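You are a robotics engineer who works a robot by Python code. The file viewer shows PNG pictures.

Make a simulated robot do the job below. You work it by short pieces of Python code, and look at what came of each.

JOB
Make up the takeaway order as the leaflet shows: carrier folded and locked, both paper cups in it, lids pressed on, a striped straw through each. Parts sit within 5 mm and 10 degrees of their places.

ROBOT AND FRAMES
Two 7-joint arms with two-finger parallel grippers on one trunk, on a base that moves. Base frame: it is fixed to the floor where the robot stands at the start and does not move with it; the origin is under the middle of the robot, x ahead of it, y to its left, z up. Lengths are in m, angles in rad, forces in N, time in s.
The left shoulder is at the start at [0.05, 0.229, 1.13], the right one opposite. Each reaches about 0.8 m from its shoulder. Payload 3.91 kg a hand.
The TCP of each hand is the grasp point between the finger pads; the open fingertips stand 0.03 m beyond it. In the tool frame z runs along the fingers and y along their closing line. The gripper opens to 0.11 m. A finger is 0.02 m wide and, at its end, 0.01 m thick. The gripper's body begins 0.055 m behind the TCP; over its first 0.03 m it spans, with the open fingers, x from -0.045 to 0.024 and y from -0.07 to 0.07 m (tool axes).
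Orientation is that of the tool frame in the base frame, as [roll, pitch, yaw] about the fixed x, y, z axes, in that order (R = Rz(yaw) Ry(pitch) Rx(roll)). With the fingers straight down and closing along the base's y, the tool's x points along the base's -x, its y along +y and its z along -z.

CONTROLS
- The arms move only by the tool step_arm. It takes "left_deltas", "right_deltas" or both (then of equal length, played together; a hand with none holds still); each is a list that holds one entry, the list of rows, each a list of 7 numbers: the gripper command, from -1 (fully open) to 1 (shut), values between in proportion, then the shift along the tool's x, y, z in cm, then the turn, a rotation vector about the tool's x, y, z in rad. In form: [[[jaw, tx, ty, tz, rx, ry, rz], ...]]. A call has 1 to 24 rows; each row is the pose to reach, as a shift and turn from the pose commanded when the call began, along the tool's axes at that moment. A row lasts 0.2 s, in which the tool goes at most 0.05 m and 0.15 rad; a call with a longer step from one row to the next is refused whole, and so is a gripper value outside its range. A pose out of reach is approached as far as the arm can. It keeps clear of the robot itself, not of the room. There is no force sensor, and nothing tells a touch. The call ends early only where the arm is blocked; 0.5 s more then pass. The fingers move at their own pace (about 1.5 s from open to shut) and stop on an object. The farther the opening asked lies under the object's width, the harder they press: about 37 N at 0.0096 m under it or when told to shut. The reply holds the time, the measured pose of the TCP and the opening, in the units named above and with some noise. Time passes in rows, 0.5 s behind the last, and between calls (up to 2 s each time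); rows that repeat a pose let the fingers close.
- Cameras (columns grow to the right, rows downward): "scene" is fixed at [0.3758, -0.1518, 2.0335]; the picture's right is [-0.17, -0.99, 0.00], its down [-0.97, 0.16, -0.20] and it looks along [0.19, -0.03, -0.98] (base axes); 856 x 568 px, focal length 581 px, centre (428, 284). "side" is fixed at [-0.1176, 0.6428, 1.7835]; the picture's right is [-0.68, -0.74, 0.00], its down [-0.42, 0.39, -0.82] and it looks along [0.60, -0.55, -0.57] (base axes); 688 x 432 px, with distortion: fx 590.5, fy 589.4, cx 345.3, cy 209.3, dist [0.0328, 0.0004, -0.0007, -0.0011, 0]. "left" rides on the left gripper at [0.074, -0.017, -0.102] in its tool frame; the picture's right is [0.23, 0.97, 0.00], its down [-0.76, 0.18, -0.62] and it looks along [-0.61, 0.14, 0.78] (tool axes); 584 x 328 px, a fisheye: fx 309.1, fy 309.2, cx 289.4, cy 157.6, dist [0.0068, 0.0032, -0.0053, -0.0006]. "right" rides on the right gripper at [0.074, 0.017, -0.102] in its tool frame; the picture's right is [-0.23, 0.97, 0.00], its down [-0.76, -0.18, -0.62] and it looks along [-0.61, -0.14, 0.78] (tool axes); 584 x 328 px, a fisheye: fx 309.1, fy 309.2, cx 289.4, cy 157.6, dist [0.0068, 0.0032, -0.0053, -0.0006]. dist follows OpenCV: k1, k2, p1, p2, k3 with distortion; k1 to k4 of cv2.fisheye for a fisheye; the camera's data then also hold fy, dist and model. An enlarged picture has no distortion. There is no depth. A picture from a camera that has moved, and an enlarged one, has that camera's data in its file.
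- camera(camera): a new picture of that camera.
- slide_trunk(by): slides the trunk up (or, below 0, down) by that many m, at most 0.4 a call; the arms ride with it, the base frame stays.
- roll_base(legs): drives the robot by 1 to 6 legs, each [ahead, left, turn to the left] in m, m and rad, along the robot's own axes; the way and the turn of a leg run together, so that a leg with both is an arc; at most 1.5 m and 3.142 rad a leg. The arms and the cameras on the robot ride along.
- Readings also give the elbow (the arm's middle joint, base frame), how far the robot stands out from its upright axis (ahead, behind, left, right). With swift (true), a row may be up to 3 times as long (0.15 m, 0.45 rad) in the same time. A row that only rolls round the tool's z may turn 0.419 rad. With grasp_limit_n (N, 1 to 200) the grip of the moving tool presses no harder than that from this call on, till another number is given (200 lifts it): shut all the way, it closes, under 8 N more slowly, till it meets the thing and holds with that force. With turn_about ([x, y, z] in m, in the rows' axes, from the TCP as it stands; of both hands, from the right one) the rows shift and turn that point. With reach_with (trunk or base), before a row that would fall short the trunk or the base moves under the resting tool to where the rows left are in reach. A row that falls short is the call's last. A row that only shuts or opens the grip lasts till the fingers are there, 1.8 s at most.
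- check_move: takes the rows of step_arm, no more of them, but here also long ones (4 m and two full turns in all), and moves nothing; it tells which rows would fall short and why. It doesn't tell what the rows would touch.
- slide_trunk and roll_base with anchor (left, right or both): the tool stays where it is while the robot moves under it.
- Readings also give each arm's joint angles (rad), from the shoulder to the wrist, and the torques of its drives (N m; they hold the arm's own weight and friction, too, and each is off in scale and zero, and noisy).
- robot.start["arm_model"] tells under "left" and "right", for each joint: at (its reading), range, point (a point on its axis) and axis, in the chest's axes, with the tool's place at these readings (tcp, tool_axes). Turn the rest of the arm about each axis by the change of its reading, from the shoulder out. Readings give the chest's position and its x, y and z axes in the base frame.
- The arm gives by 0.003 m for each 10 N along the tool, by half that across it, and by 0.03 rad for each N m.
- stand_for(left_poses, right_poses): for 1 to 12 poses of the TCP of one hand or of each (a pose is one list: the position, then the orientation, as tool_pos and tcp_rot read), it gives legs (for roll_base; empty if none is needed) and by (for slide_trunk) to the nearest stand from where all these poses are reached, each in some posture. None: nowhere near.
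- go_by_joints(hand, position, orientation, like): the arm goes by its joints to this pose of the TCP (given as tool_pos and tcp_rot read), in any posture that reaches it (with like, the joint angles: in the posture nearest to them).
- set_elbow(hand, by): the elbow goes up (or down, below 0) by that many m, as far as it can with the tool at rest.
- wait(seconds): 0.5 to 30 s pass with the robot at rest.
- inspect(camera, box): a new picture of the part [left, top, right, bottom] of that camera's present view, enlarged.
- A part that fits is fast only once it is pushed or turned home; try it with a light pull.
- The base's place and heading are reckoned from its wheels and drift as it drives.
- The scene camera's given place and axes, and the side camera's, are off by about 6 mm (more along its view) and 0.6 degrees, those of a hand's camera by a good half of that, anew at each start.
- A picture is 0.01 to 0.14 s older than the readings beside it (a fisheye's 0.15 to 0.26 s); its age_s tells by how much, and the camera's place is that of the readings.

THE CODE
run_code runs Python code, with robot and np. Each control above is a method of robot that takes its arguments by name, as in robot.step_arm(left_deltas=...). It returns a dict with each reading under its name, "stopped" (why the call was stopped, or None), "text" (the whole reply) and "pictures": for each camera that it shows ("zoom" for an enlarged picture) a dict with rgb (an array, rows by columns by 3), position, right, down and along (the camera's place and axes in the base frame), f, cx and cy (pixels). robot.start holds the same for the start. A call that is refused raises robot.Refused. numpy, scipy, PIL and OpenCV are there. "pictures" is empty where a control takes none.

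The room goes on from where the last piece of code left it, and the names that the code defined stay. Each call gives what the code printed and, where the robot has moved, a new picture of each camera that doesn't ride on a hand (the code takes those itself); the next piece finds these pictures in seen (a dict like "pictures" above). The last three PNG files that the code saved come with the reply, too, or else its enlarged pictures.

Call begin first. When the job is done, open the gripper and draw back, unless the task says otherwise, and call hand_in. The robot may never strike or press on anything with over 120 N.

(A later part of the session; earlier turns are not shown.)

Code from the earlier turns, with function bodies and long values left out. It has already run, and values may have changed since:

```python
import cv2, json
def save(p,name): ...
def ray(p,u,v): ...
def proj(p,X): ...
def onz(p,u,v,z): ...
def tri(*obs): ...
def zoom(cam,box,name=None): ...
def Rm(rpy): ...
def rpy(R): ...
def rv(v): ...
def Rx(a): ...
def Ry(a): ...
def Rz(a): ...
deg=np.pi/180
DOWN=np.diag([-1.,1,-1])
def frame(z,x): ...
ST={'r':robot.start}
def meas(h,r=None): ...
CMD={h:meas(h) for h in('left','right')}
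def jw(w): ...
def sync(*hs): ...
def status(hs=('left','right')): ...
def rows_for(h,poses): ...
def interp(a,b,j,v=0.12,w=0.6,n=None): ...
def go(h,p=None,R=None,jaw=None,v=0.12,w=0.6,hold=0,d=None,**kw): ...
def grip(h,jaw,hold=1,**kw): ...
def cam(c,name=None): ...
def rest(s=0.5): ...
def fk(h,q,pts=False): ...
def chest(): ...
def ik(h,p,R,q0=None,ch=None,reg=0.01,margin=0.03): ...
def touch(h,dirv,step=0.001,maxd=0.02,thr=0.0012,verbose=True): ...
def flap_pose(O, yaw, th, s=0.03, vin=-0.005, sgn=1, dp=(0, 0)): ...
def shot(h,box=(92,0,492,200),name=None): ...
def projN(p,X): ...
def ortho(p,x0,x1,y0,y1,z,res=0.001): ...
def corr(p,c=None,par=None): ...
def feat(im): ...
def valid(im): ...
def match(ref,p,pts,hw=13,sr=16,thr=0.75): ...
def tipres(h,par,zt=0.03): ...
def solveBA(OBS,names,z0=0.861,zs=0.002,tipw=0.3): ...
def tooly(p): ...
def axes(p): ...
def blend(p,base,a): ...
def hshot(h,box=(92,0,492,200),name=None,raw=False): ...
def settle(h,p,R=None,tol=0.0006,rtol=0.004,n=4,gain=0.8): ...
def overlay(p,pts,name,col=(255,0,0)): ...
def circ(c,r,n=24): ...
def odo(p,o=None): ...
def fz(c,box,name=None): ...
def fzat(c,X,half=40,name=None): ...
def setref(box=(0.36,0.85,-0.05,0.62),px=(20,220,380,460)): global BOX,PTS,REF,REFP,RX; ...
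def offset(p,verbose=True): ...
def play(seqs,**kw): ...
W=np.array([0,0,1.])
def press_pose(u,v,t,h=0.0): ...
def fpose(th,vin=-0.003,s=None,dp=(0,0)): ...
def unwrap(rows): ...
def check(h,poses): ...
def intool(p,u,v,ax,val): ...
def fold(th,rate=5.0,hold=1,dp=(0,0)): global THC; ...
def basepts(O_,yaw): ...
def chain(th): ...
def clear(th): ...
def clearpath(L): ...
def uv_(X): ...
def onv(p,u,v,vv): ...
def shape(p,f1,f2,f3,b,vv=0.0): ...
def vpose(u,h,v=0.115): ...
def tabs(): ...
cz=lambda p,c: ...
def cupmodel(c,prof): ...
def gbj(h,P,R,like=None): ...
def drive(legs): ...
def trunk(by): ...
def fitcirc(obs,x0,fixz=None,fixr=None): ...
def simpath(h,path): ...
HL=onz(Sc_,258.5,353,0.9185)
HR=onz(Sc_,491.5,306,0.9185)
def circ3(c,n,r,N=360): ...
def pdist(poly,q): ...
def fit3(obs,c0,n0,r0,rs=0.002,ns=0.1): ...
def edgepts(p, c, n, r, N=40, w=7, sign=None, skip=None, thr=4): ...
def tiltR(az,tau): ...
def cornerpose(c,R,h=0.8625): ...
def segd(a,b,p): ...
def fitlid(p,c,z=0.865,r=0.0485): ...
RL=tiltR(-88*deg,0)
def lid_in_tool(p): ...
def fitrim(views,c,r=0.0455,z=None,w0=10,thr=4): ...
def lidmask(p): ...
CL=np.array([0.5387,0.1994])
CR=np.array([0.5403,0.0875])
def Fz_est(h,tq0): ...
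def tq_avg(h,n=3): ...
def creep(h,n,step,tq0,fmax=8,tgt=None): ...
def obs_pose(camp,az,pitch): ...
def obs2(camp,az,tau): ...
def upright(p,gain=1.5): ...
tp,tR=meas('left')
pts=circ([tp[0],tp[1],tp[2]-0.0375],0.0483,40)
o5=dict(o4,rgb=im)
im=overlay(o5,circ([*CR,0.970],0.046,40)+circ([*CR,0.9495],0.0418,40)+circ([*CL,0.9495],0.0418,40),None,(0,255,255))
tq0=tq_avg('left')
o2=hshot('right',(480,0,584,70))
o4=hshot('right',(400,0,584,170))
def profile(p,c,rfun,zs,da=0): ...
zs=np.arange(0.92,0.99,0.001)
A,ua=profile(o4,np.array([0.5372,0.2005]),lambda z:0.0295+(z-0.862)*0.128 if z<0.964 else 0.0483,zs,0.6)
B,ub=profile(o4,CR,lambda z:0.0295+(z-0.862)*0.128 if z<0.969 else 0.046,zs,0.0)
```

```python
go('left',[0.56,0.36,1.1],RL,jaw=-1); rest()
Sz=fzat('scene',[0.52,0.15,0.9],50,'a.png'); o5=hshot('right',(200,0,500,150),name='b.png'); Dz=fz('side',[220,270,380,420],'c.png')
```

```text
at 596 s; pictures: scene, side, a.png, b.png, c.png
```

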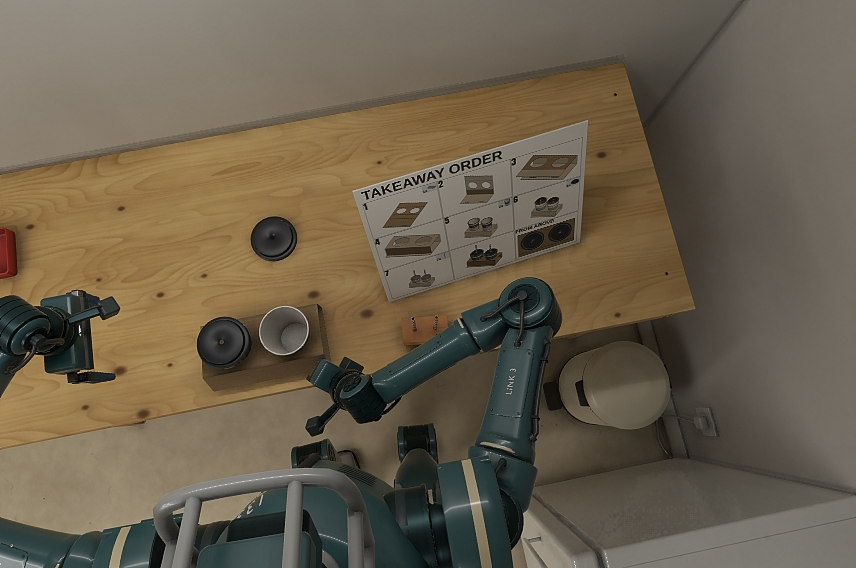

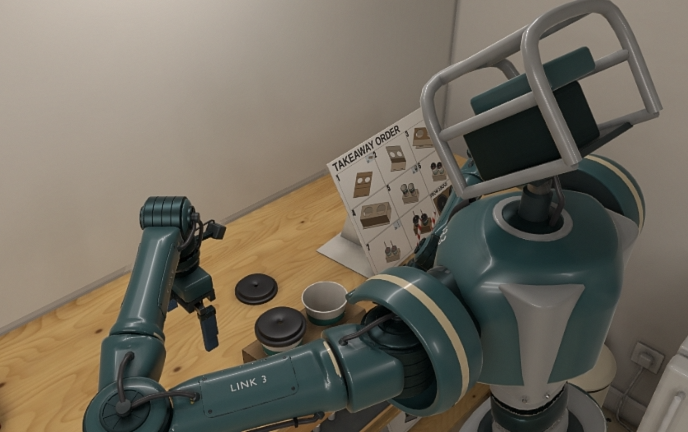

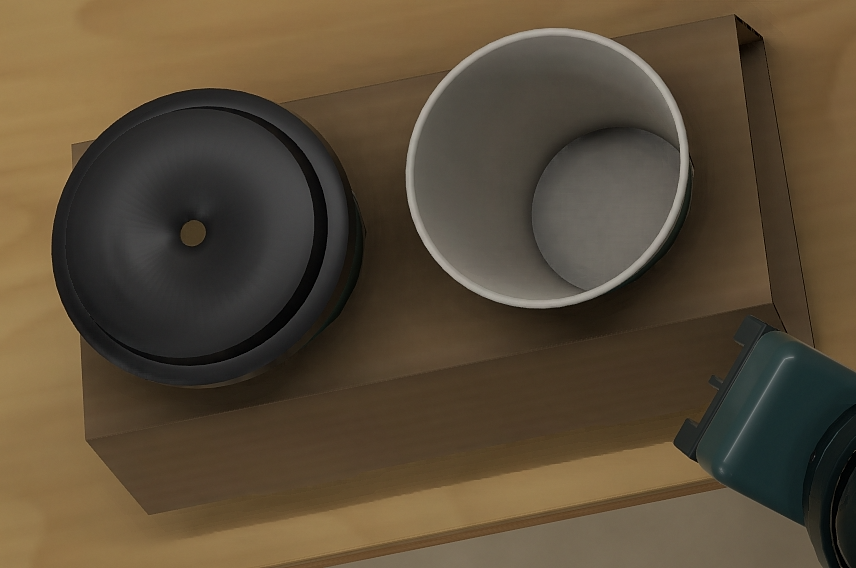

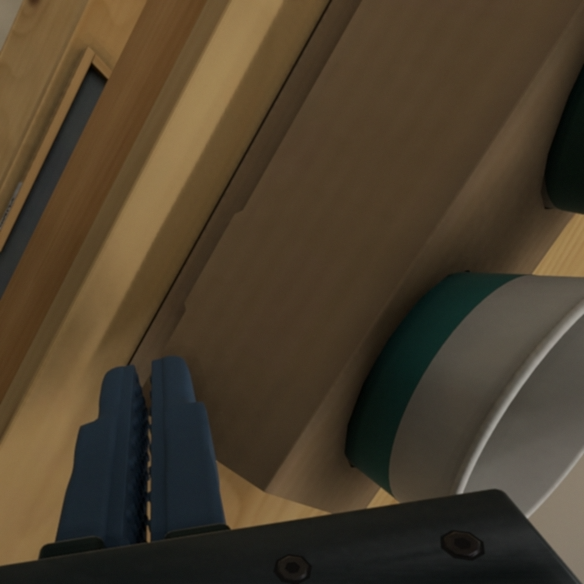

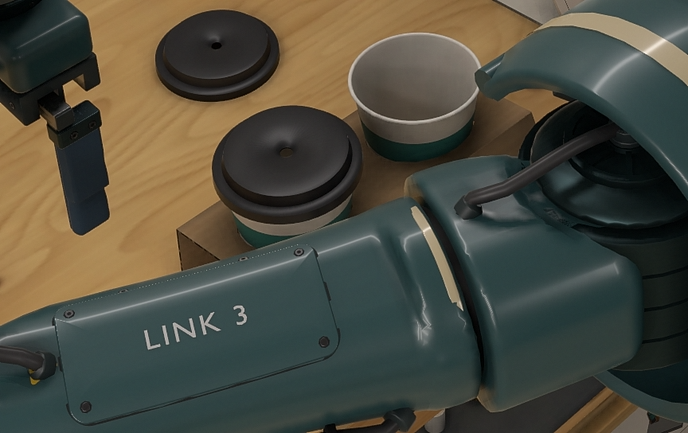

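```python
# carrier frame now: Uc from lip to back wall, Vc from the left end toward the right
YC=np.arctan2(HR[0]-HL[0],HL[1]-HR[1]); print('yaw',YC)
Uc=np.array([np.cos(YC),np.sin(YC),0]); Vc=np.array([np.sin(YC),-np.cos(YC),0])
Oc=np.array([HL[0],HL[1]-0.0035,0.8612])-0.0685*Uc-0.059*Vc; print(Oc)
def gflap(a,tau=25):
    # a: direction of the flap (from crease to tabs) in the (Uc,W) plane, degrees
    D=np.cos(a*deg)*Uc+np.sin(a*deg)*W
    return frame(np.cos(tau*deg)*Vc+np.sin(tau*deg)*D,-D)
Rg=gflap(255); Pg=Oc+0.01*Uc-0.05*Vc+0.08*W
pth=[([0.53,0.38,1.06],tiltR(-88*deg,35*deg)),(Pg+[0,0.03,0.03],Rg),(Pg,Rg),(Oc+0.01*Uc-0.008*Vc+0.06*W,Rg),(Oc+0.017*Uc-0.008*Vc+0.04*W,gflap(270))]
t=check('left',pth); print(t); simpath('left',pth)
```

```text
yaw 0.041540330722829436
[0.4642 0.2547 0.8612]
every row is in reach
left [ 1.29  1.54 -1.33  1.86 -1.    1.35 -1.29] 0.0 0.0 elbow [0.2352 0.5639 1.225 ]
left [ 1.01  1.52 -1.58  1.77 -0.43  1.18 -1.73] 0.0 0.0 elbow [0.2371 0.5631 1.2086]
left [ 0.97  1.44 -1.61  1.79 -0.43  1.07 -1.77] 0.0 0.0 elbow [0.255  0.5595 1.1935]
left [ 0.94  1.35 -1.63  1.82 -0.45  0.93 -1.75] 0.0 0.0 elbow [0.2751 0.5533 1.1764]
left [ 0.85  1.35 -1.61  1.82 -0.4   0.81 -2.08] 0.0 0.0 elbow [0.2715 0.553  1.1705]
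at 596 s; pictures: scene, side
```

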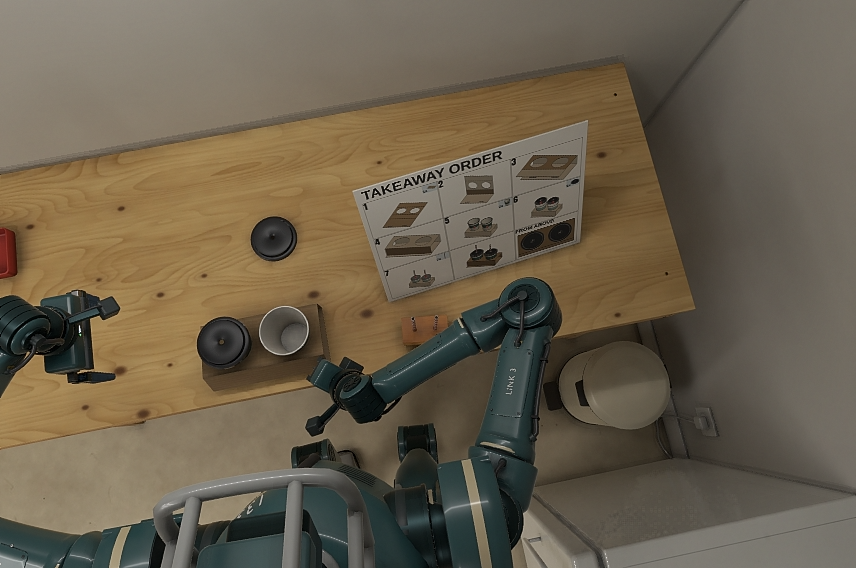

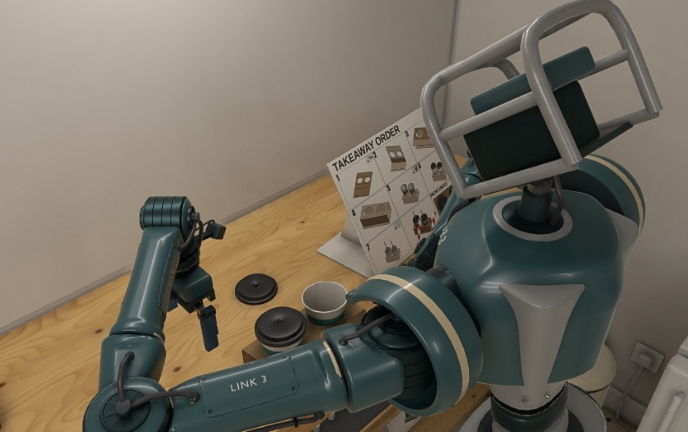

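```python
for P,R in pth[:3]: go('left',P,R,jaw=jw(0.022),v=0.08)
go('left',Oc+0.012*Uc-0.06*Vc+0.06*W,gflap(262,22),hold=2); rest(); status(['left'])
e1=hshot('left',(120,0,480,170),name='a.png')
```

```text
left p [0.4724 0.3145 0.9208] err mm [-1.3 -0.7 -0.4] rot err [ 0.004 -0.001  0.003] w 0.0226 q [0.829, 1.424, -1.545, 1.721, -0.349, 1.054, -2.002] tq [5.02, 6.91, 2.96, 0.55, 0.63, 0.45, -0.05]
at 604 s; pictures: scene, side, a.png
```

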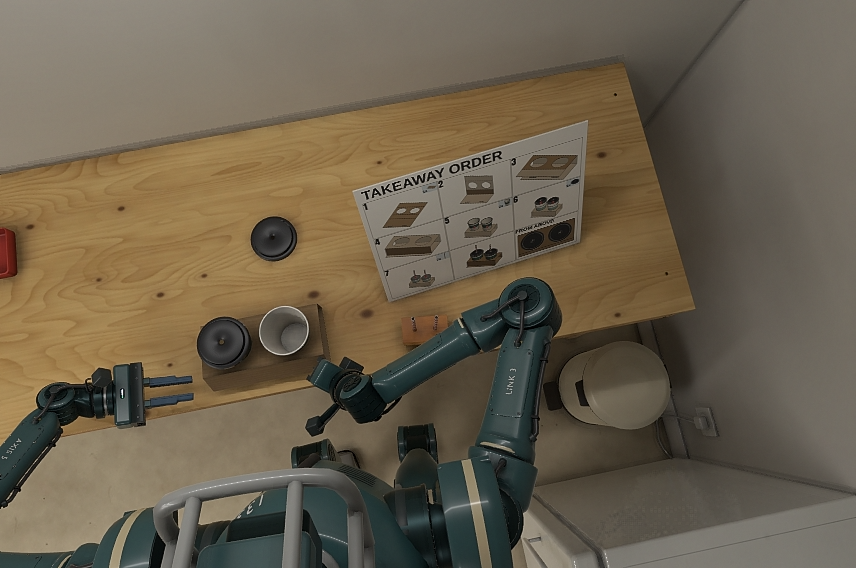

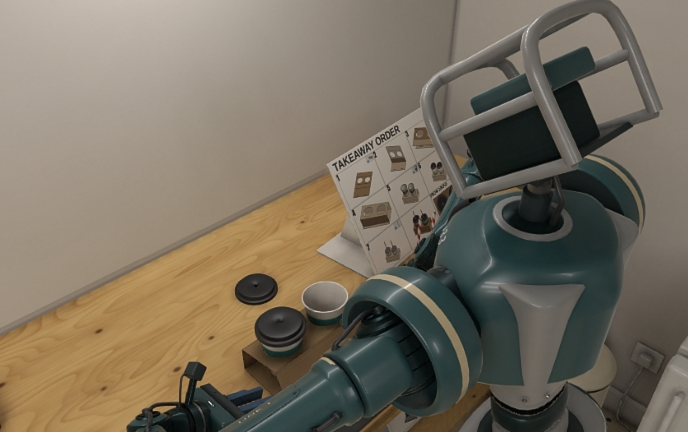

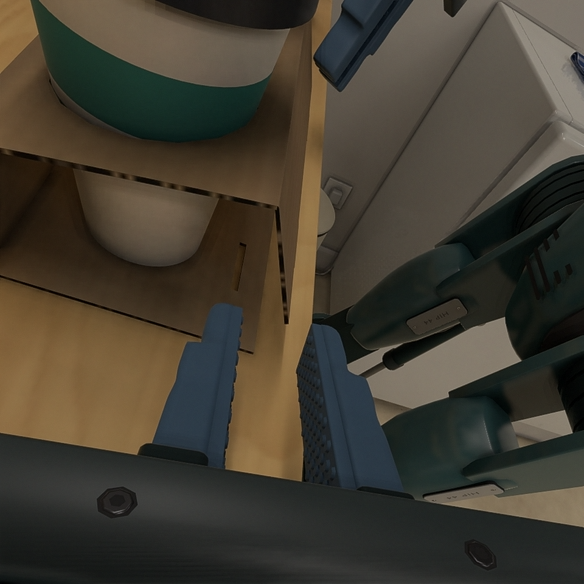

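```python
e2=hshot('left',(20,0,330,130),name='a.png'); e3=hshot('left',(220,0,340,130),name='b.png')
def cuv(X): return np.array([(X-Oc)@Uc,(X-Oc)@Vc,X[2]])*1000
def onvc(p,u,v,vv):
    o,d=ray(p,u,v); X=o+d*((Oc+vv*Vc-o)@Vc)/(d@Vc); return cuv(X)
print('lip corner',cuv(onz(e1,254,353,0.8615)),'base edge',cuv(onz(e1,0,277,0.8615)))
for q_ in [(235,288),(239,289),(241,243),(247,245)]: print('slot',cuv(onz(e1,*q_,0.862)))
c_,e=fitcirc([(e1,[(91,232),(105,251),(130,263),(155,266),(178,262),(195,249)])],[0.537,0.2,0.862,0.029],fixz=0.8625,fixr=0.0295); print('foot',cuv(c_[:3]),e)
```

```text
lip corner [  4.1537  -1.4924 861.5   ] base edge [116.9064  -1.9424 861.5   ]
slot [ 19.3882  36.0725 862.    ]
slot [ 17.2075  36.3325 862.    ]
slot [ 20.817   71.6074 862.    ]
slot [ 17.2281  71.8106 862.    ]
foot [ 72.9772  58.6312 862.5   ] 2.02
at 604 s; pictures: a.png, b.png
```

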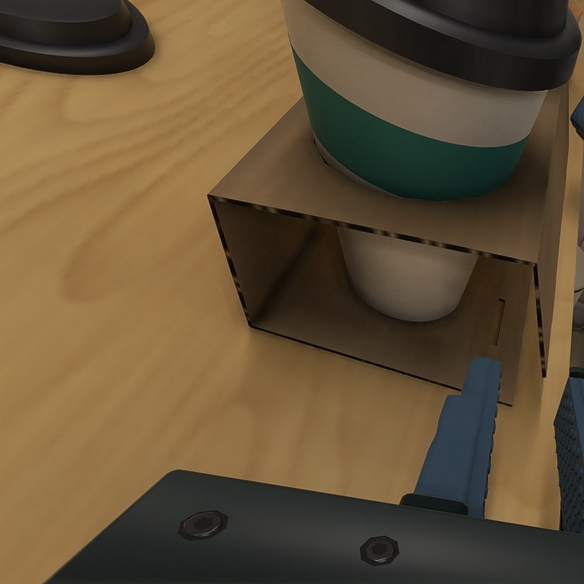

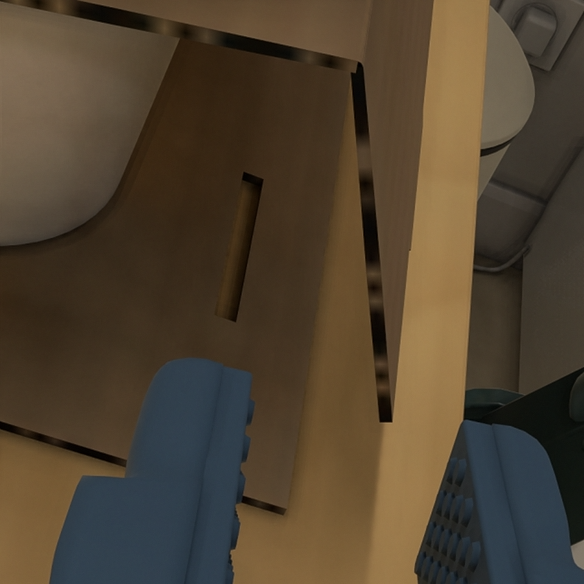

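```python
print('lip',cuv(onz(e3,285,512,0.8612)),'f1',cuv(onz(e2,251,326,0.8612)))
for q_ in [(216,315),(236,321),(242,172),(264,179)]: print('slot',cuv(onz(e3,*q_,0.862)).round(1))
for vv in (-0.002,):
    print('f2',onvc(e2,211,196,vv),'f3',onvc(e2,535,263,vv),onvc(e3,357,66,vv),'end',onvc(e3,386,422,vv),'f1',onvc(e2,251,326,vv))
c_,e=fitcirc([(e2,[(352,287),(370,309),(400,321),(425,321),(450,313),(462,299)]),(e3,[(0,246),(50,240),(90,220),(115,192)])],[0.537,0.2,0.862,0.029],fixz=0.8625,fixr=0.0295); print('foot',cuv(c_[:3]),e)
print(cuv(np.array([0.5372,0.2005,0.97])))
```

```text
lip [  4.3664  -1.6371 861.2   ] f1 [122.9915  -1.0873 861.2   ]
slot [ 21.5  34.4 862. ]
slot [ 17.9  34.6 862. ]
slot [ 21.9  71.7 862. ]
slot [ 17.6  72.1 862. ]
f2 [121.1754  -2.     917.6354] f3 [ 21.5179  -2.     937.5944] [ 21.3734  -2.     937.2381] end [ -2.1768  -2.     888.2   ] f1 [122.3754  -2.     862.3456]
foot [ 72.0306  58.3864 862.5   ] 1.2
[ 70.6758  57.2112 970.    ]
at 604 s; pictures: none, as the robot has not moved
```

```python
status()
```

```text
left p [0.4724 0.3145 0.9208] err mm [-1.3 -0.7 -0.4] rot err [ 0.004 -0.001  0.003] w 0.0226 q [0.829, 1.424, -1.545, 1.721, -0.349, 1.054, -2.002] tq [5.02, 6.91, 2.96, 0.55, 0.63, 0.45, -0.05]
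right p [0.4534 0.024  0.9282] err mm [1.5 1.9 1.9] rot err [-0.001 -0.001 -0.   ] w 0.0039 q [1.335, 0.49, -1.939, 2.337, -2.55, 1.147, -0.391] tq [9.66, 0.12, 5.24, 2.4, -0.3, -0.17, -0.02]
at 604 s; pictures: none, as the robot has not moved
```

```python
rest(0.5)
a=fzat('scene',[0.53,0.15,0.92],70,'a.png')
b=fzat('side',[0.53,0.15,0.92],70,'b.png')
c=hshot('left',(92,0,492,260),'c.png')
```

```text
at 604 s; pictures: scene, side, a.png, b.png, c.png
```

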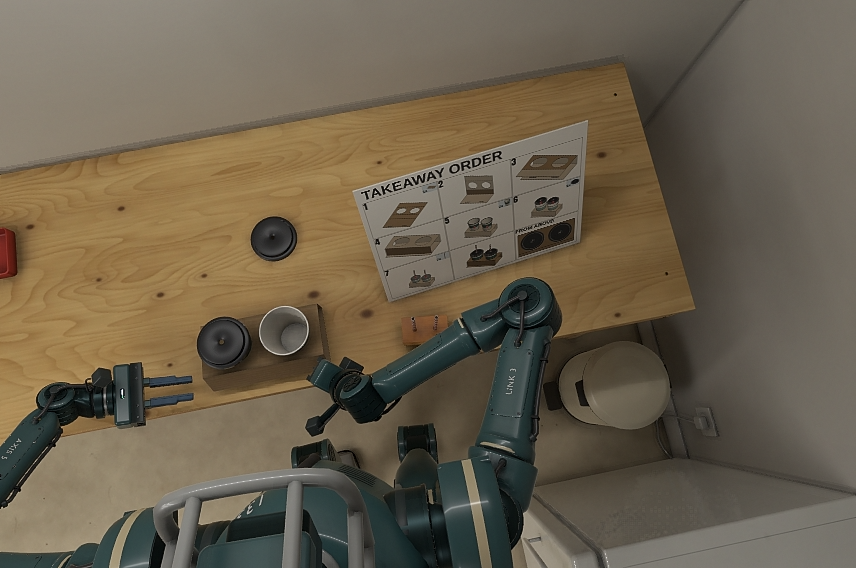

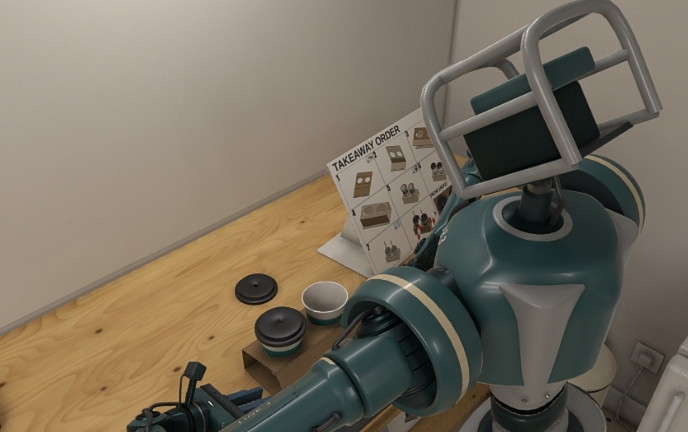

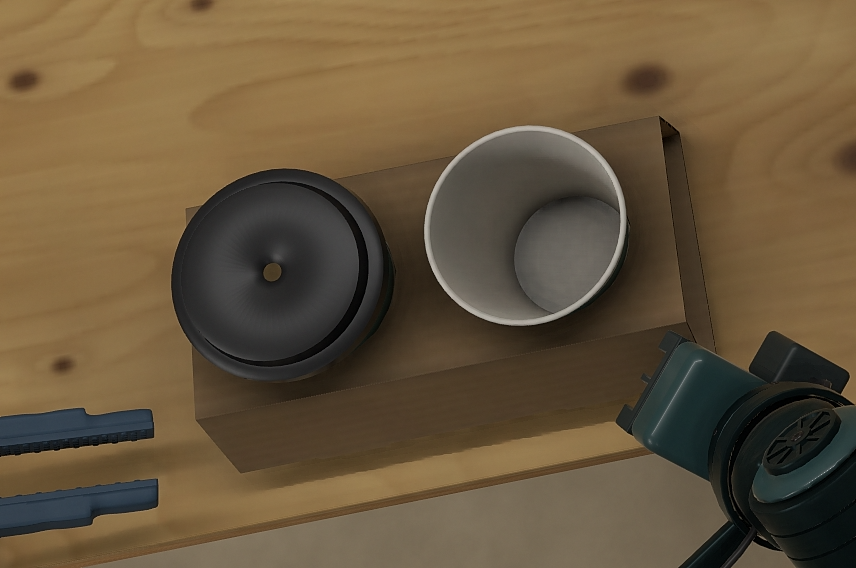

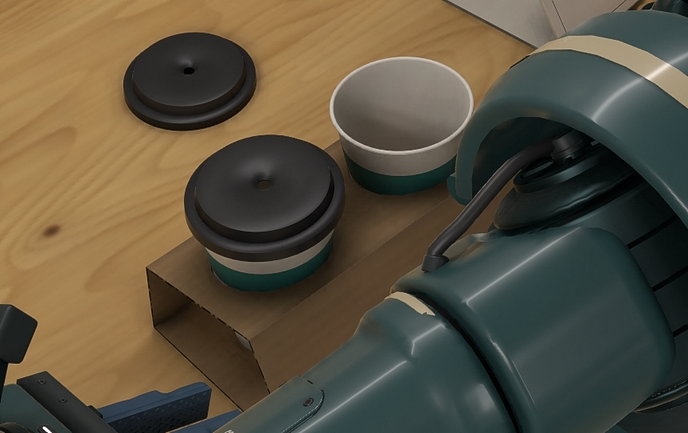

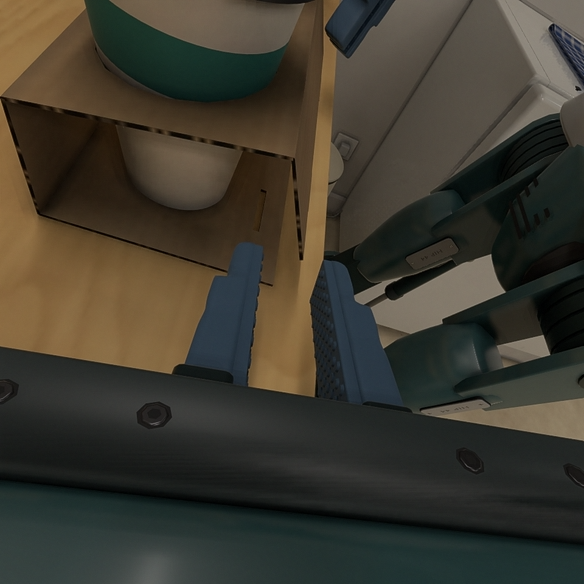

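```python
print(CMD['right'][0],CMD['right'][1].round(2))
pa=np.array([0.44,0.03,1.10])
for yaw in (0,20,40,-20):
    Rv=Rz(yaw*deg)@DOWN
    try:
        print(yaw); check('right',[(pa,CMD['right'][1]),([0.50,0.12,1.10],Rv),([0.537,0.2005,1.07],Rv),([0.537,0.2005,1.012],Rv)])
    except Exception as e: print(e)
```

```text
[0.4519 0.0221 0.9263] [[-0.79  0.53  0.31]
 [ 0.62  0.68  0.39]
 [ 0.    0.5  -0.87]]
0
20
40
-20
at 604 s; pictures: scene, side
```

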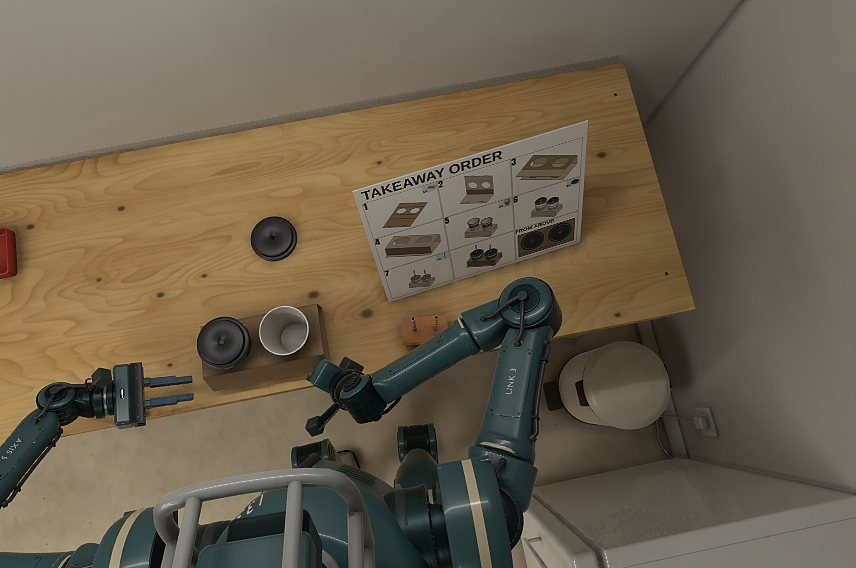

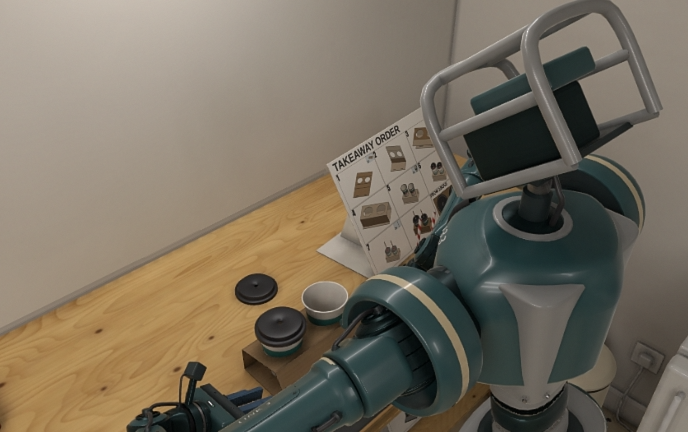

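```python
for yaw in (0,30):
    Rv=Rz(yaw*deg)@DOWN
    print(yaw,check('right',[(pa,CMD['right'][1]),([0.50,0.12,1.10],Rv),([0.537,0.2005,1.07],Rv),([0.537,0.2005,1.012],Rv)]))
```

```text
0 every row is in reach
30 every row is in reach
at 604 s; pictures: scene, side
```

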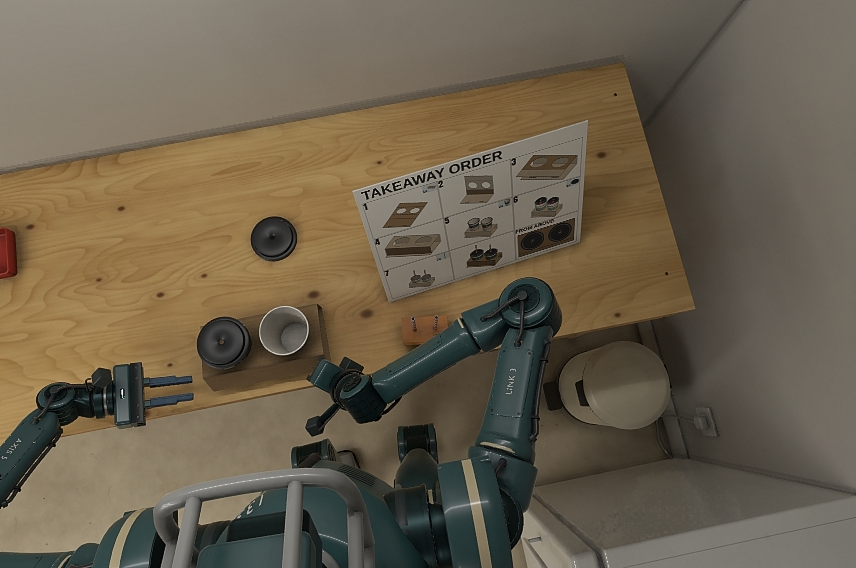

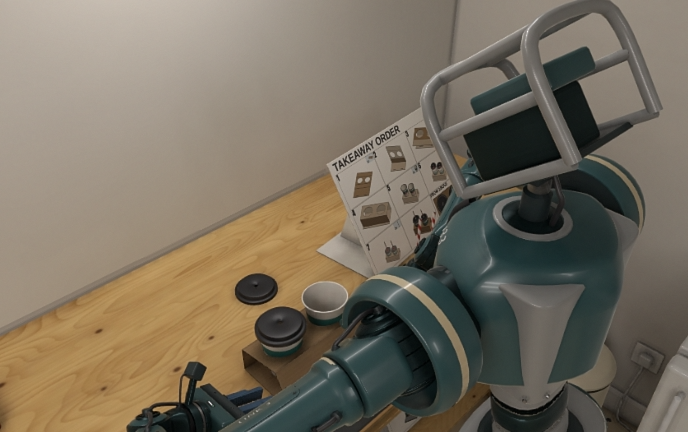

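```python
Rv=Rz(20*deg)@DOWN
simpath('right',[(pa,CMD['right'][1]),([0.50,0.12,1.10],Rv),([0.537,0.2005,1.07],Rv),([0.537,0.2005,1.012],Rv)])
go('right',pa,v=0.1)
go('right',[0.50,0.12,1.10],Rv,v=0.1)
go('right',[0.537,0.2005,1.07],Rv,v=0.1)
rest(0.6); status(['right']); print(ST['r'].get('right_elbow'))
c=hshot('right',(92,0,492,328),'c.png')
```

```text
right [ 1.71  0.47 -1.52  2.48 -1.88  1.32 -0.39] 0.0 0.0 elbow [ 0.4936 -0.3238  1.2695]
right [ 1.73 -0.01 -1.52  1.67 -1.41  1.6  -1.8 ] 0.0 0.0 elbow [ 0.516 -0.18   1.277]
right [ 1.67 -0.28 -1.58  1.23 -1.46  1.57 -1.97] 0.0 0.0 elbow [ 0.5007 -0.098   1.2583]
right [ 1.58 -0.28 -1.67  1.24 -1.53  1.48 -1.97] 0.0 0.0 elbow [ 0.5019 -0.0969  1.2284]
right p [0.5372 0.1994 1.0718] err mm [ 0.2 -1.1  1.8] rot err [ 0.001 -0.002 -0.003] w 0.0039 q [1.693, -0.276, -1.607, 1.237, -1.438, 1.541, -1.976] tq [12.84, 1.97, 6.29, -0.76, 0.09, 0.03, -0.02]
[0.4983, -0.0989, 1.2686]
at 611 s; pictures: scene, side, c.png
```

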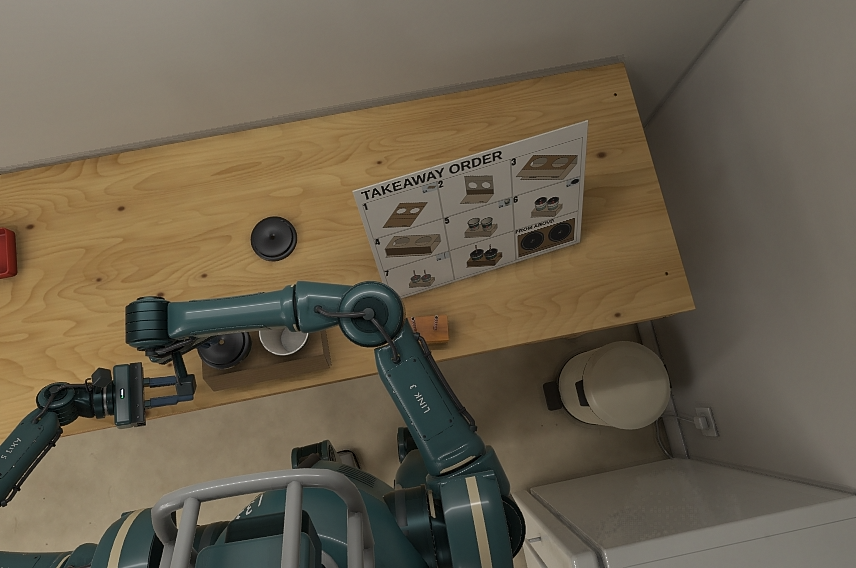

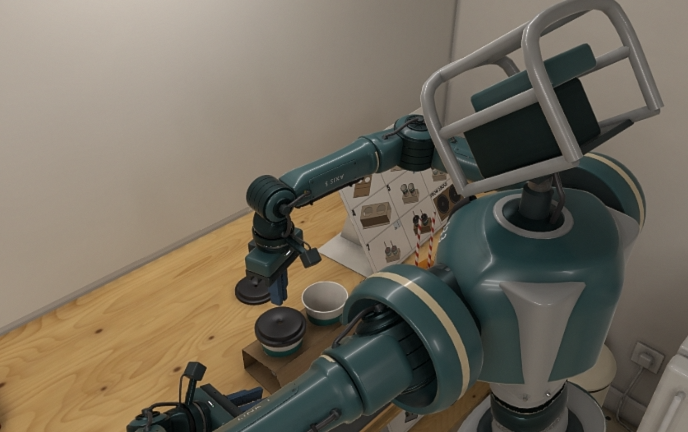

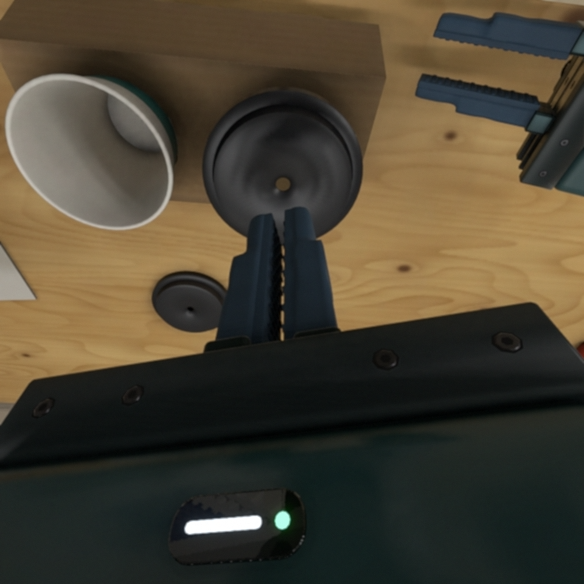

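```python
p=hshot('right',(215,40,355,150),'c.png')
```

```text
at 611 s; pictures: c.png
```

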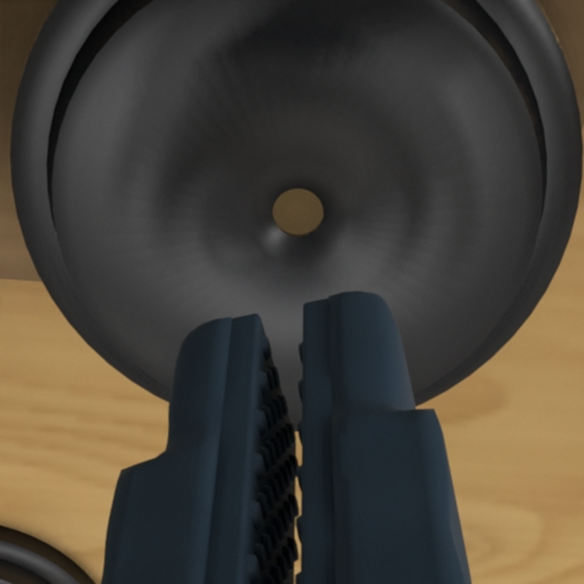

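```python
print(onz(p,298,211,0.983))
go('right',[0.5372,0.2012,1.025],v=0.05,hold=1)
go('right',d=[0,0,-0.004],v=0.01)
tq0=tq_avg('right'); print(meas('right')[0])
creep('right',10,0.001,tq0,fmax=3.5)
```

```text
[0.5397 0.1993 0.983 ]
[0.5383 0.2027 1.0236]
[0.5396 0.2017 1.0213] lag 1.3 F [0.7 0.7 0.7] rot [ 0.002 -0.003 -0.   ] 0.0039
[0.5386 0.2026 1.0198] lag 0.8 F [-0.7 -2.   1.8] rot [ 0.002 -0.003 -0.   ] 0.0039
[0.5382 0.202  1.0195] lag 1.5 F [1.  0.4 1.4] rot [ 0.002 -0.003 -0.   ] 0.0039
[0.5387 0.2022 1.0186] lag 1.6 F [-0.8 -2.9  2.1] rot [ 0.002 -0.003 -0.   ] 0.0039
[0.5378 0.2017 1.0175] lag 1.5 F [-0.6 -1.9  2.4] rot [ 0.002 -0.003 -0.   ] 0.0039
[0.537  0.2008 1.0156] lag 0.6 F [-0.2 -2.   2.7] rot [ 0.002 -0.003 -0.   ] 0.0039
[0.5366 0.2007 1.0153] lag 1.3 F [-0.2 -1.6  6.1] rot [ 0.002 -0.003 -0.   ] 0.004
at 618 s; pictures: scene, side
```

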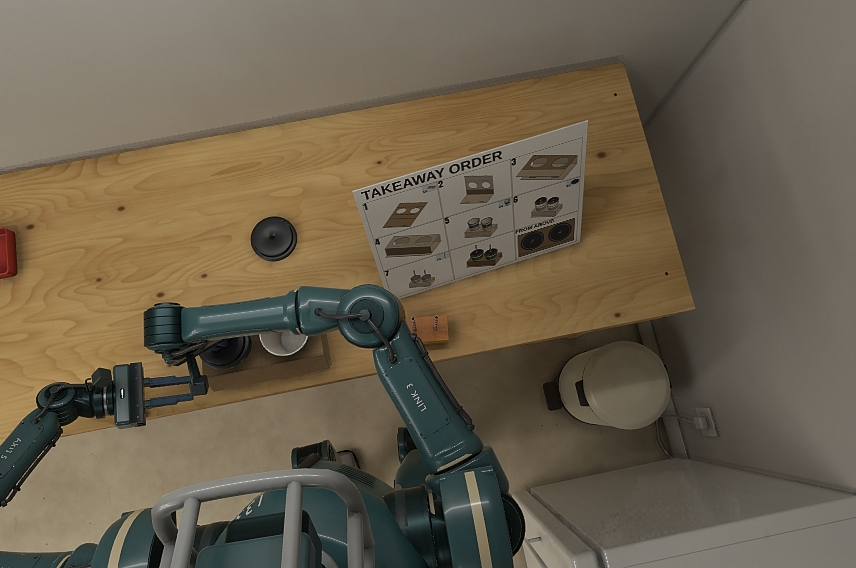

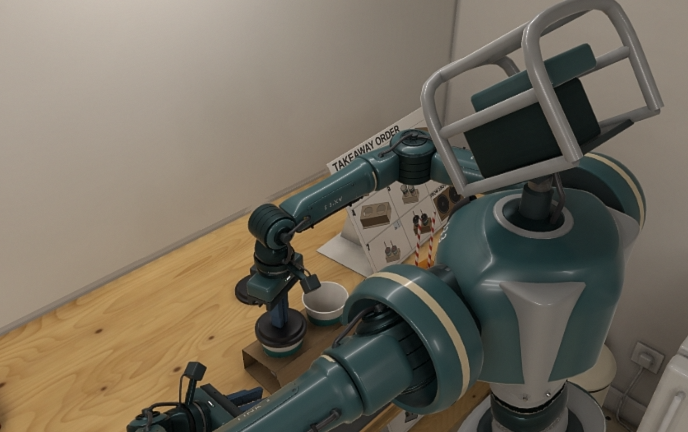

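```python
rest(0.5); print(Fz_est('right',tq0), meas('right')[0])
tq0R=tq0.copy()
p=hshot('left',(200,0,380,150),'c.png')
def cw(u,v,z): return Oc+Uc*u/1000+Vc*v/1000+W*(z/1000-Oc[2])
overlay(p,[cw(21.4,-1.5,937.4),cw(-2.2,-1.5,888.2),cw(4,-1.5,862),cw(19.7,34.5,862),cw(19.7,72,862)],'d.png')
```

```text
[-1.3602 -4.3635  4.9496] [0.5365 0.2006 1.0152]
at 619 s; pictures: scene, side, c.png, d.png
```

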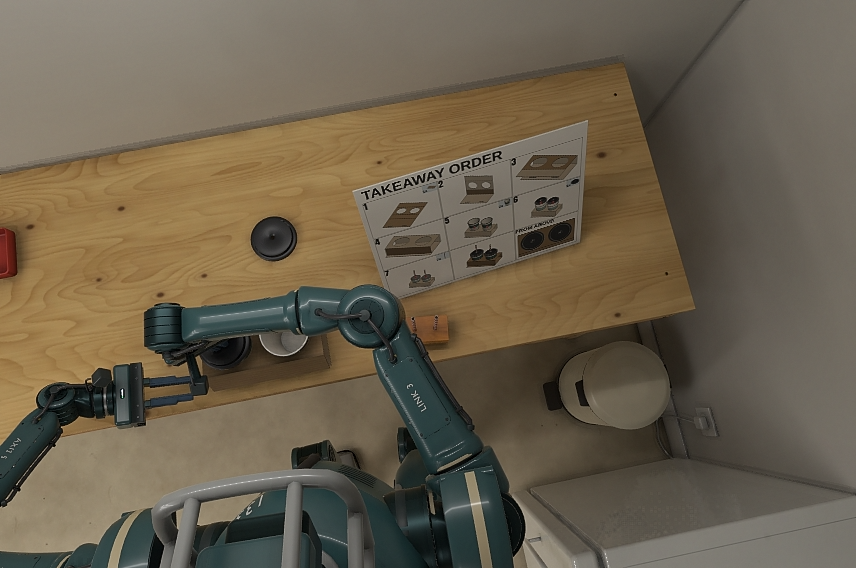

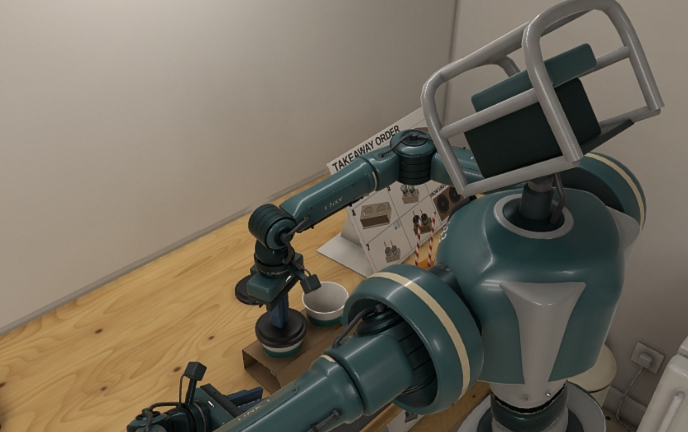

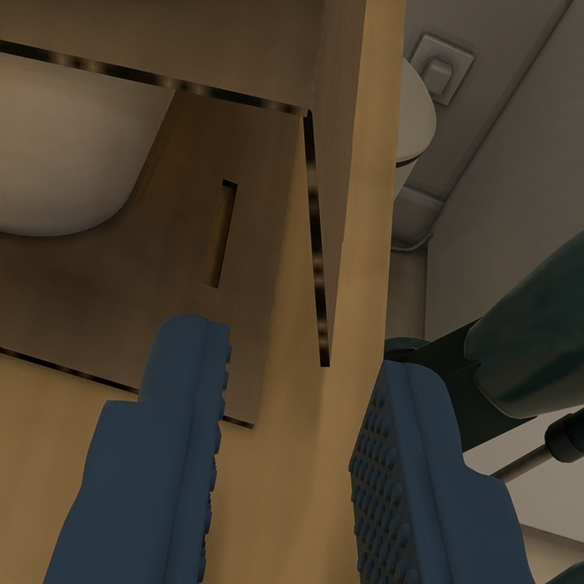

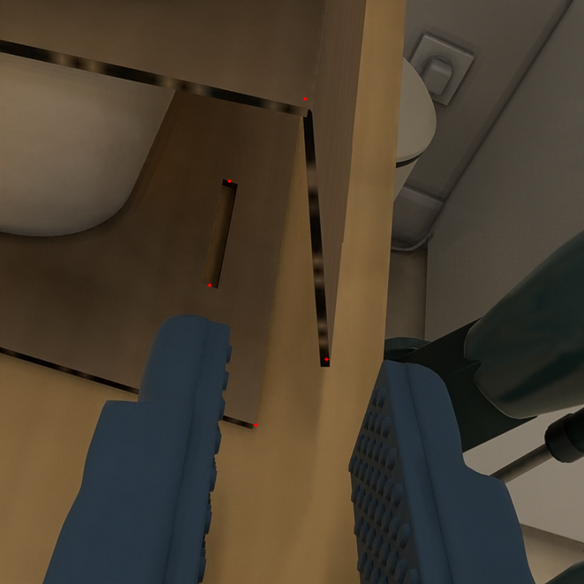

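```python
print(onvc(p,307,113,-0.0015),onvc(p,325,366,-0.0015),onvc(p,254,426,-0.0015))
def fpose(u3,z3,a,s=30,v=20,tau=22):
    R=gflap(a,tau); D=np.cos(a*deg)*Uc+np.sin(a*deg)*W
    return cw(u3,v,z3)+s/1000*D-0.03*R[:,2],R
P1,R1=fpose(21.0,934.5,255)
print(P1,check('left',[(P1-0.03*R1[:,2],R1),(P1,R1),fpose(20,924,270),fpose(19.7,915,270)]))
go('left',P1-0.03*R1[:,2],R1,jaw=jw(0.028),v=0.05,hold=1)
rest(0.5); status(['left'])
p=hshot('left',(200,0,380,150),'c.png')
```

```text
[ 20.2585  -1.5    935.3977] [ -2.7841  -1.5    886.1688] [  4.0425  -1.5    861.2697]
[0.48   0.2632 0.9164] every row is in reach
left p [0.4797 0.2912 0.927 ] err mm [-2.1  0.1 -0.2] rot err [ 0.002 -0.002  0.001] w 0.0285 q [0.887, 1.368, -1.578, 1.726, -0.375, 1.049, -1.833] tq [5.83, 5.42, 3.03, 0.79, 0.6, 0.45, -0.06]
at 621 s; pictures: scene, side, c.png
```

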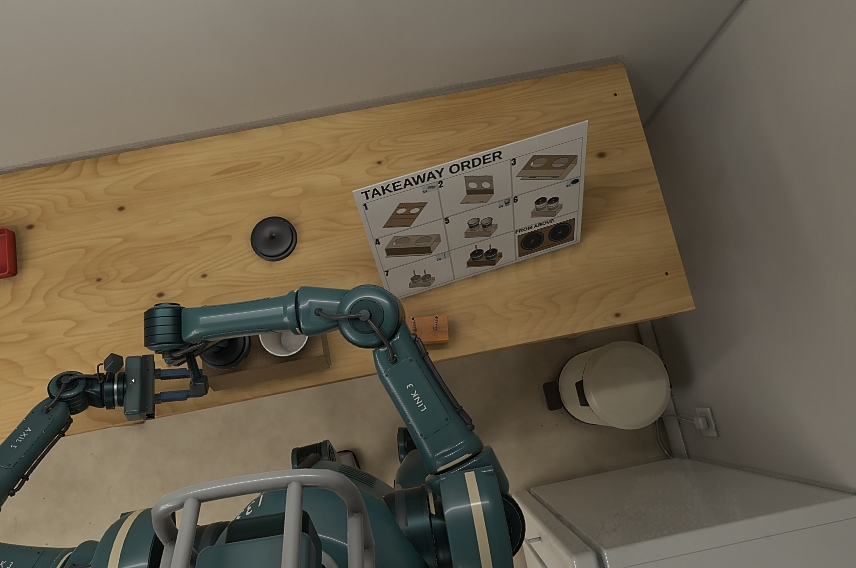

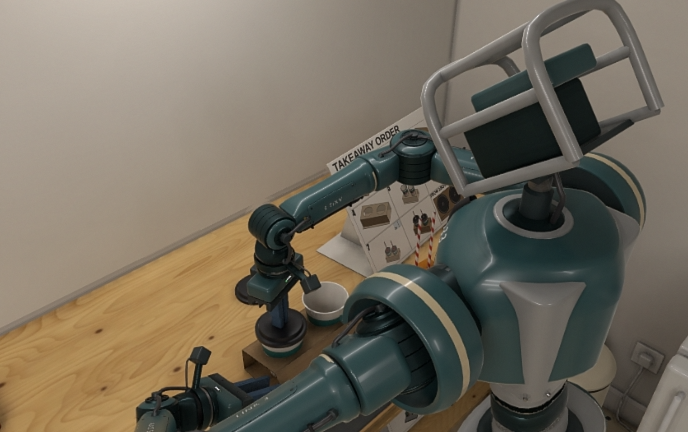

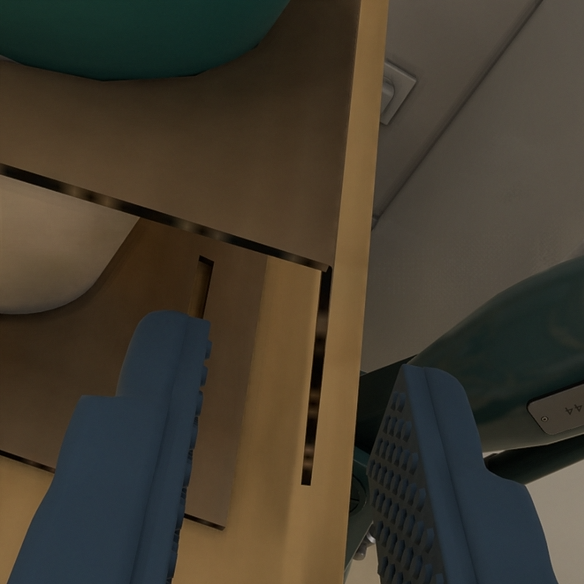

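```python
print(onvc(p,326,270,-0.0015),onvc(p,306,485,-0.0015))
P1,R1=fpose(20.3,935.4,255)
go('left',P1,R1,v=0.03,hold=1)
print(settle('left',P1,R1,n=2))
tqL=tq_avg('left',2)
print(grip('left',1,hold=2,grasp_limit_n=25))
rest(0.5); status()
p=hshot('left',(160,0,400,200),'c.png')
q=hshot('right',(92,0,492,200),'d.png')
```

```text
[ 20.5564  -1.5    935.4416] [ -2.4999  -1.5    886.3064]
[ 3.3155  1.8769 -1.1225]
0.001
left p [0.476  0.2612 0.9181] err mm [-4.5  1.1  1.9] rot err [ 0.003 -0.003  0.001] w 0.001 q [0.862, 1.323, -1.578, 1.775, -0.394, 0.953, -1.813] tq [5.65, 5.38, 2.94, 1.17, 0.55, 0.55, -0.11]
right p [0.537  0.2026 1.0154] err mm [-0.2  1.4  1.4] rot err [0.001 0.001 0.001] w 0.0039 q [1.599, -0.29, -1.691, 1.223, -1.501, 1.457, -1.977] tq [11.73, 0.67, 4.92, -0.67, -0.09, -0.08, -0.07]
at 627 s; pictures: scene, side, c.png, d.png
```

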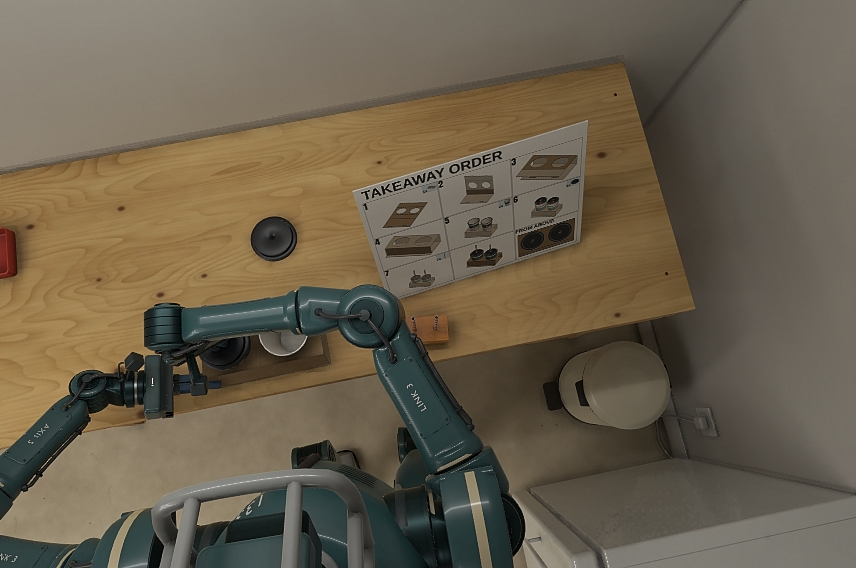

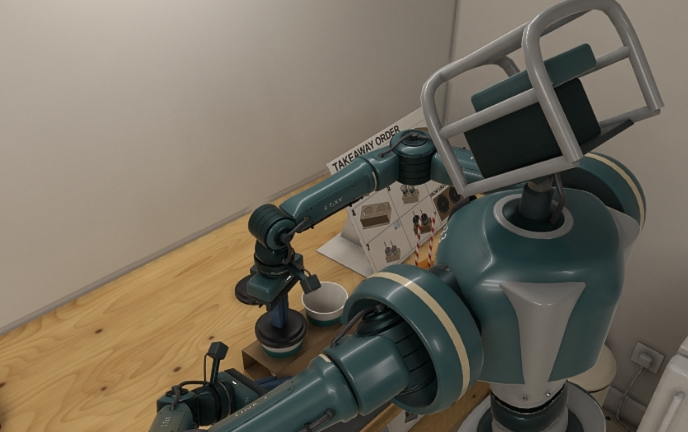

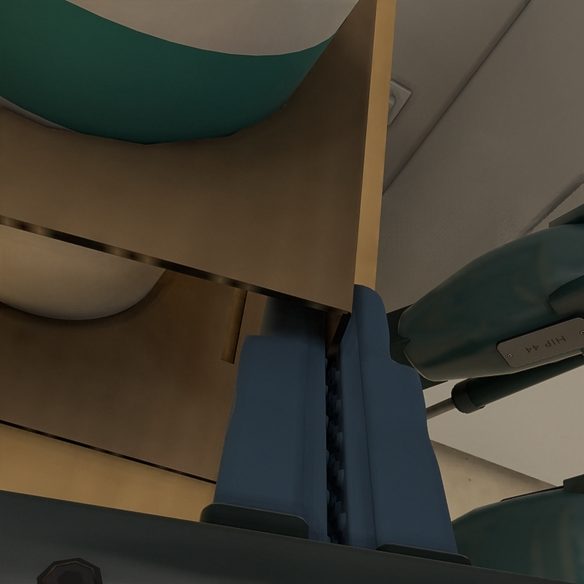

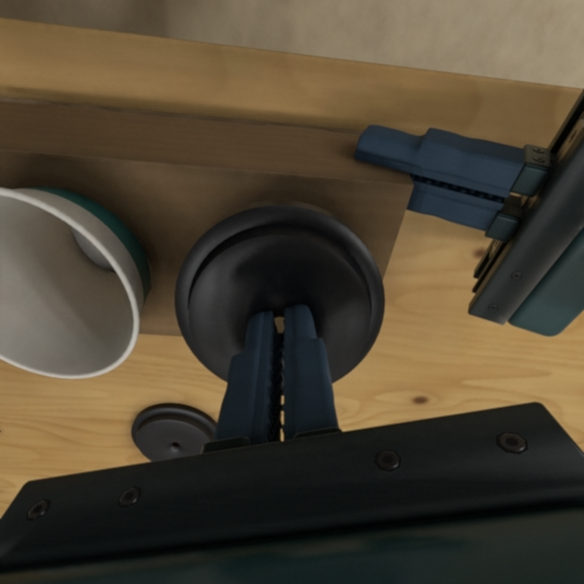

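```python
print('f3',onvc(p,349,314,-0.0015),'base edge',onvc(p,5,423,-0.0015),onvc(p,214,482,-0.0015))
print('slot',cuv(onz(p,222,361,0.862)),cuv(onz(p,236,363,0.862)))
mp,mR=meas('left'); X3=cw(*onvc(p,349,314,-0.0015)); print('f3 in tool',mR.T@(X3-mp)*1000, 'expected',R1.T@(cw(20.3,-1.5,935.4)-P1)*1000)
print(cuv(mp),cuv(P1),cuv(CMD['left'][0]))
print(Fz_est('left',tqL),Fz_est('right',tq0R))
```

```text
f3 [ 18.4325  -1.5    936.0049] base edge [ 64.7572  -1.5    861.7194] [ 15.4135  -1.5    862.5925]
slot [ 19.4037  34.7378 862.    ] [ 15.4099  35.7336 862.    ]
f3 in tool [19.2403 -1.5465 -2.9667] expected [19.7615  0.     -1.1727]
[ 12.0494  -5.978  918.1   ] [ 15.4441  -7.8155 917.2775] [ 16.54    -4.6903 916.2015]
[-0.2913  0.8809  0.8875] [-0.3287 -1.1521  3.8814]
at 627 s; pictures: none, as the robot has not moved
```

```python
X3t=np.array([0.0192,-0.0005,-0.003])
def fpose2(u3,z3,a,v=-1.5):
    R=gflap(a,22); return cw(u3,v,z3)-R@X3t,R
P2,R2=fpose2(20.0,926.5,270)
print(cuv(P2))
go('left',P2,R2,v=0.01,w=0.15,hold=2)
rest(0.5); status()
p=hshot('left',(60,0,400,220),'c.png')
q=hshot('right',(200,0,480,120),'d.png')
mp,mR=meas('left'); print(cuv(mp+mR@X3t),Fz_est('left',tqL),Fz_est('right',tq0R))
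```

```text
[ 19.5     -5.9109 907.5743]
left p [0.4824 0.2622 0.9073] err mm [-1.   0.8 -0.3] rot err [ 0.004 -0.    -0.001] w 0.001 q [0.78, 1.335, -1.529, 1.792, -0.358, 0.85, -2.114] tq [6.24, 6.09, 2.87, 1.34, 0.57, 0.49, -0.08]
right p [0.5374 0.2026 1.0154] err mm [0.2 1.4 1.4] rot err [ 0.003 -0.001 -0.002] w 0.0039 q [1.599, -0.288, -1.691, 1.225, -1.501, 1.457, -1.976] tq [11.45, 0.9, 4.93, -0.7, 0.05, 0.03, -0.02]
[ 18.9683  -2.2275 926.209 ] [ 0.8754 -0.7988 -1.4467] [-0.1683 -0.6003  4.1018]
at 630 s; pictures: scene, side, c.png, d.png
```

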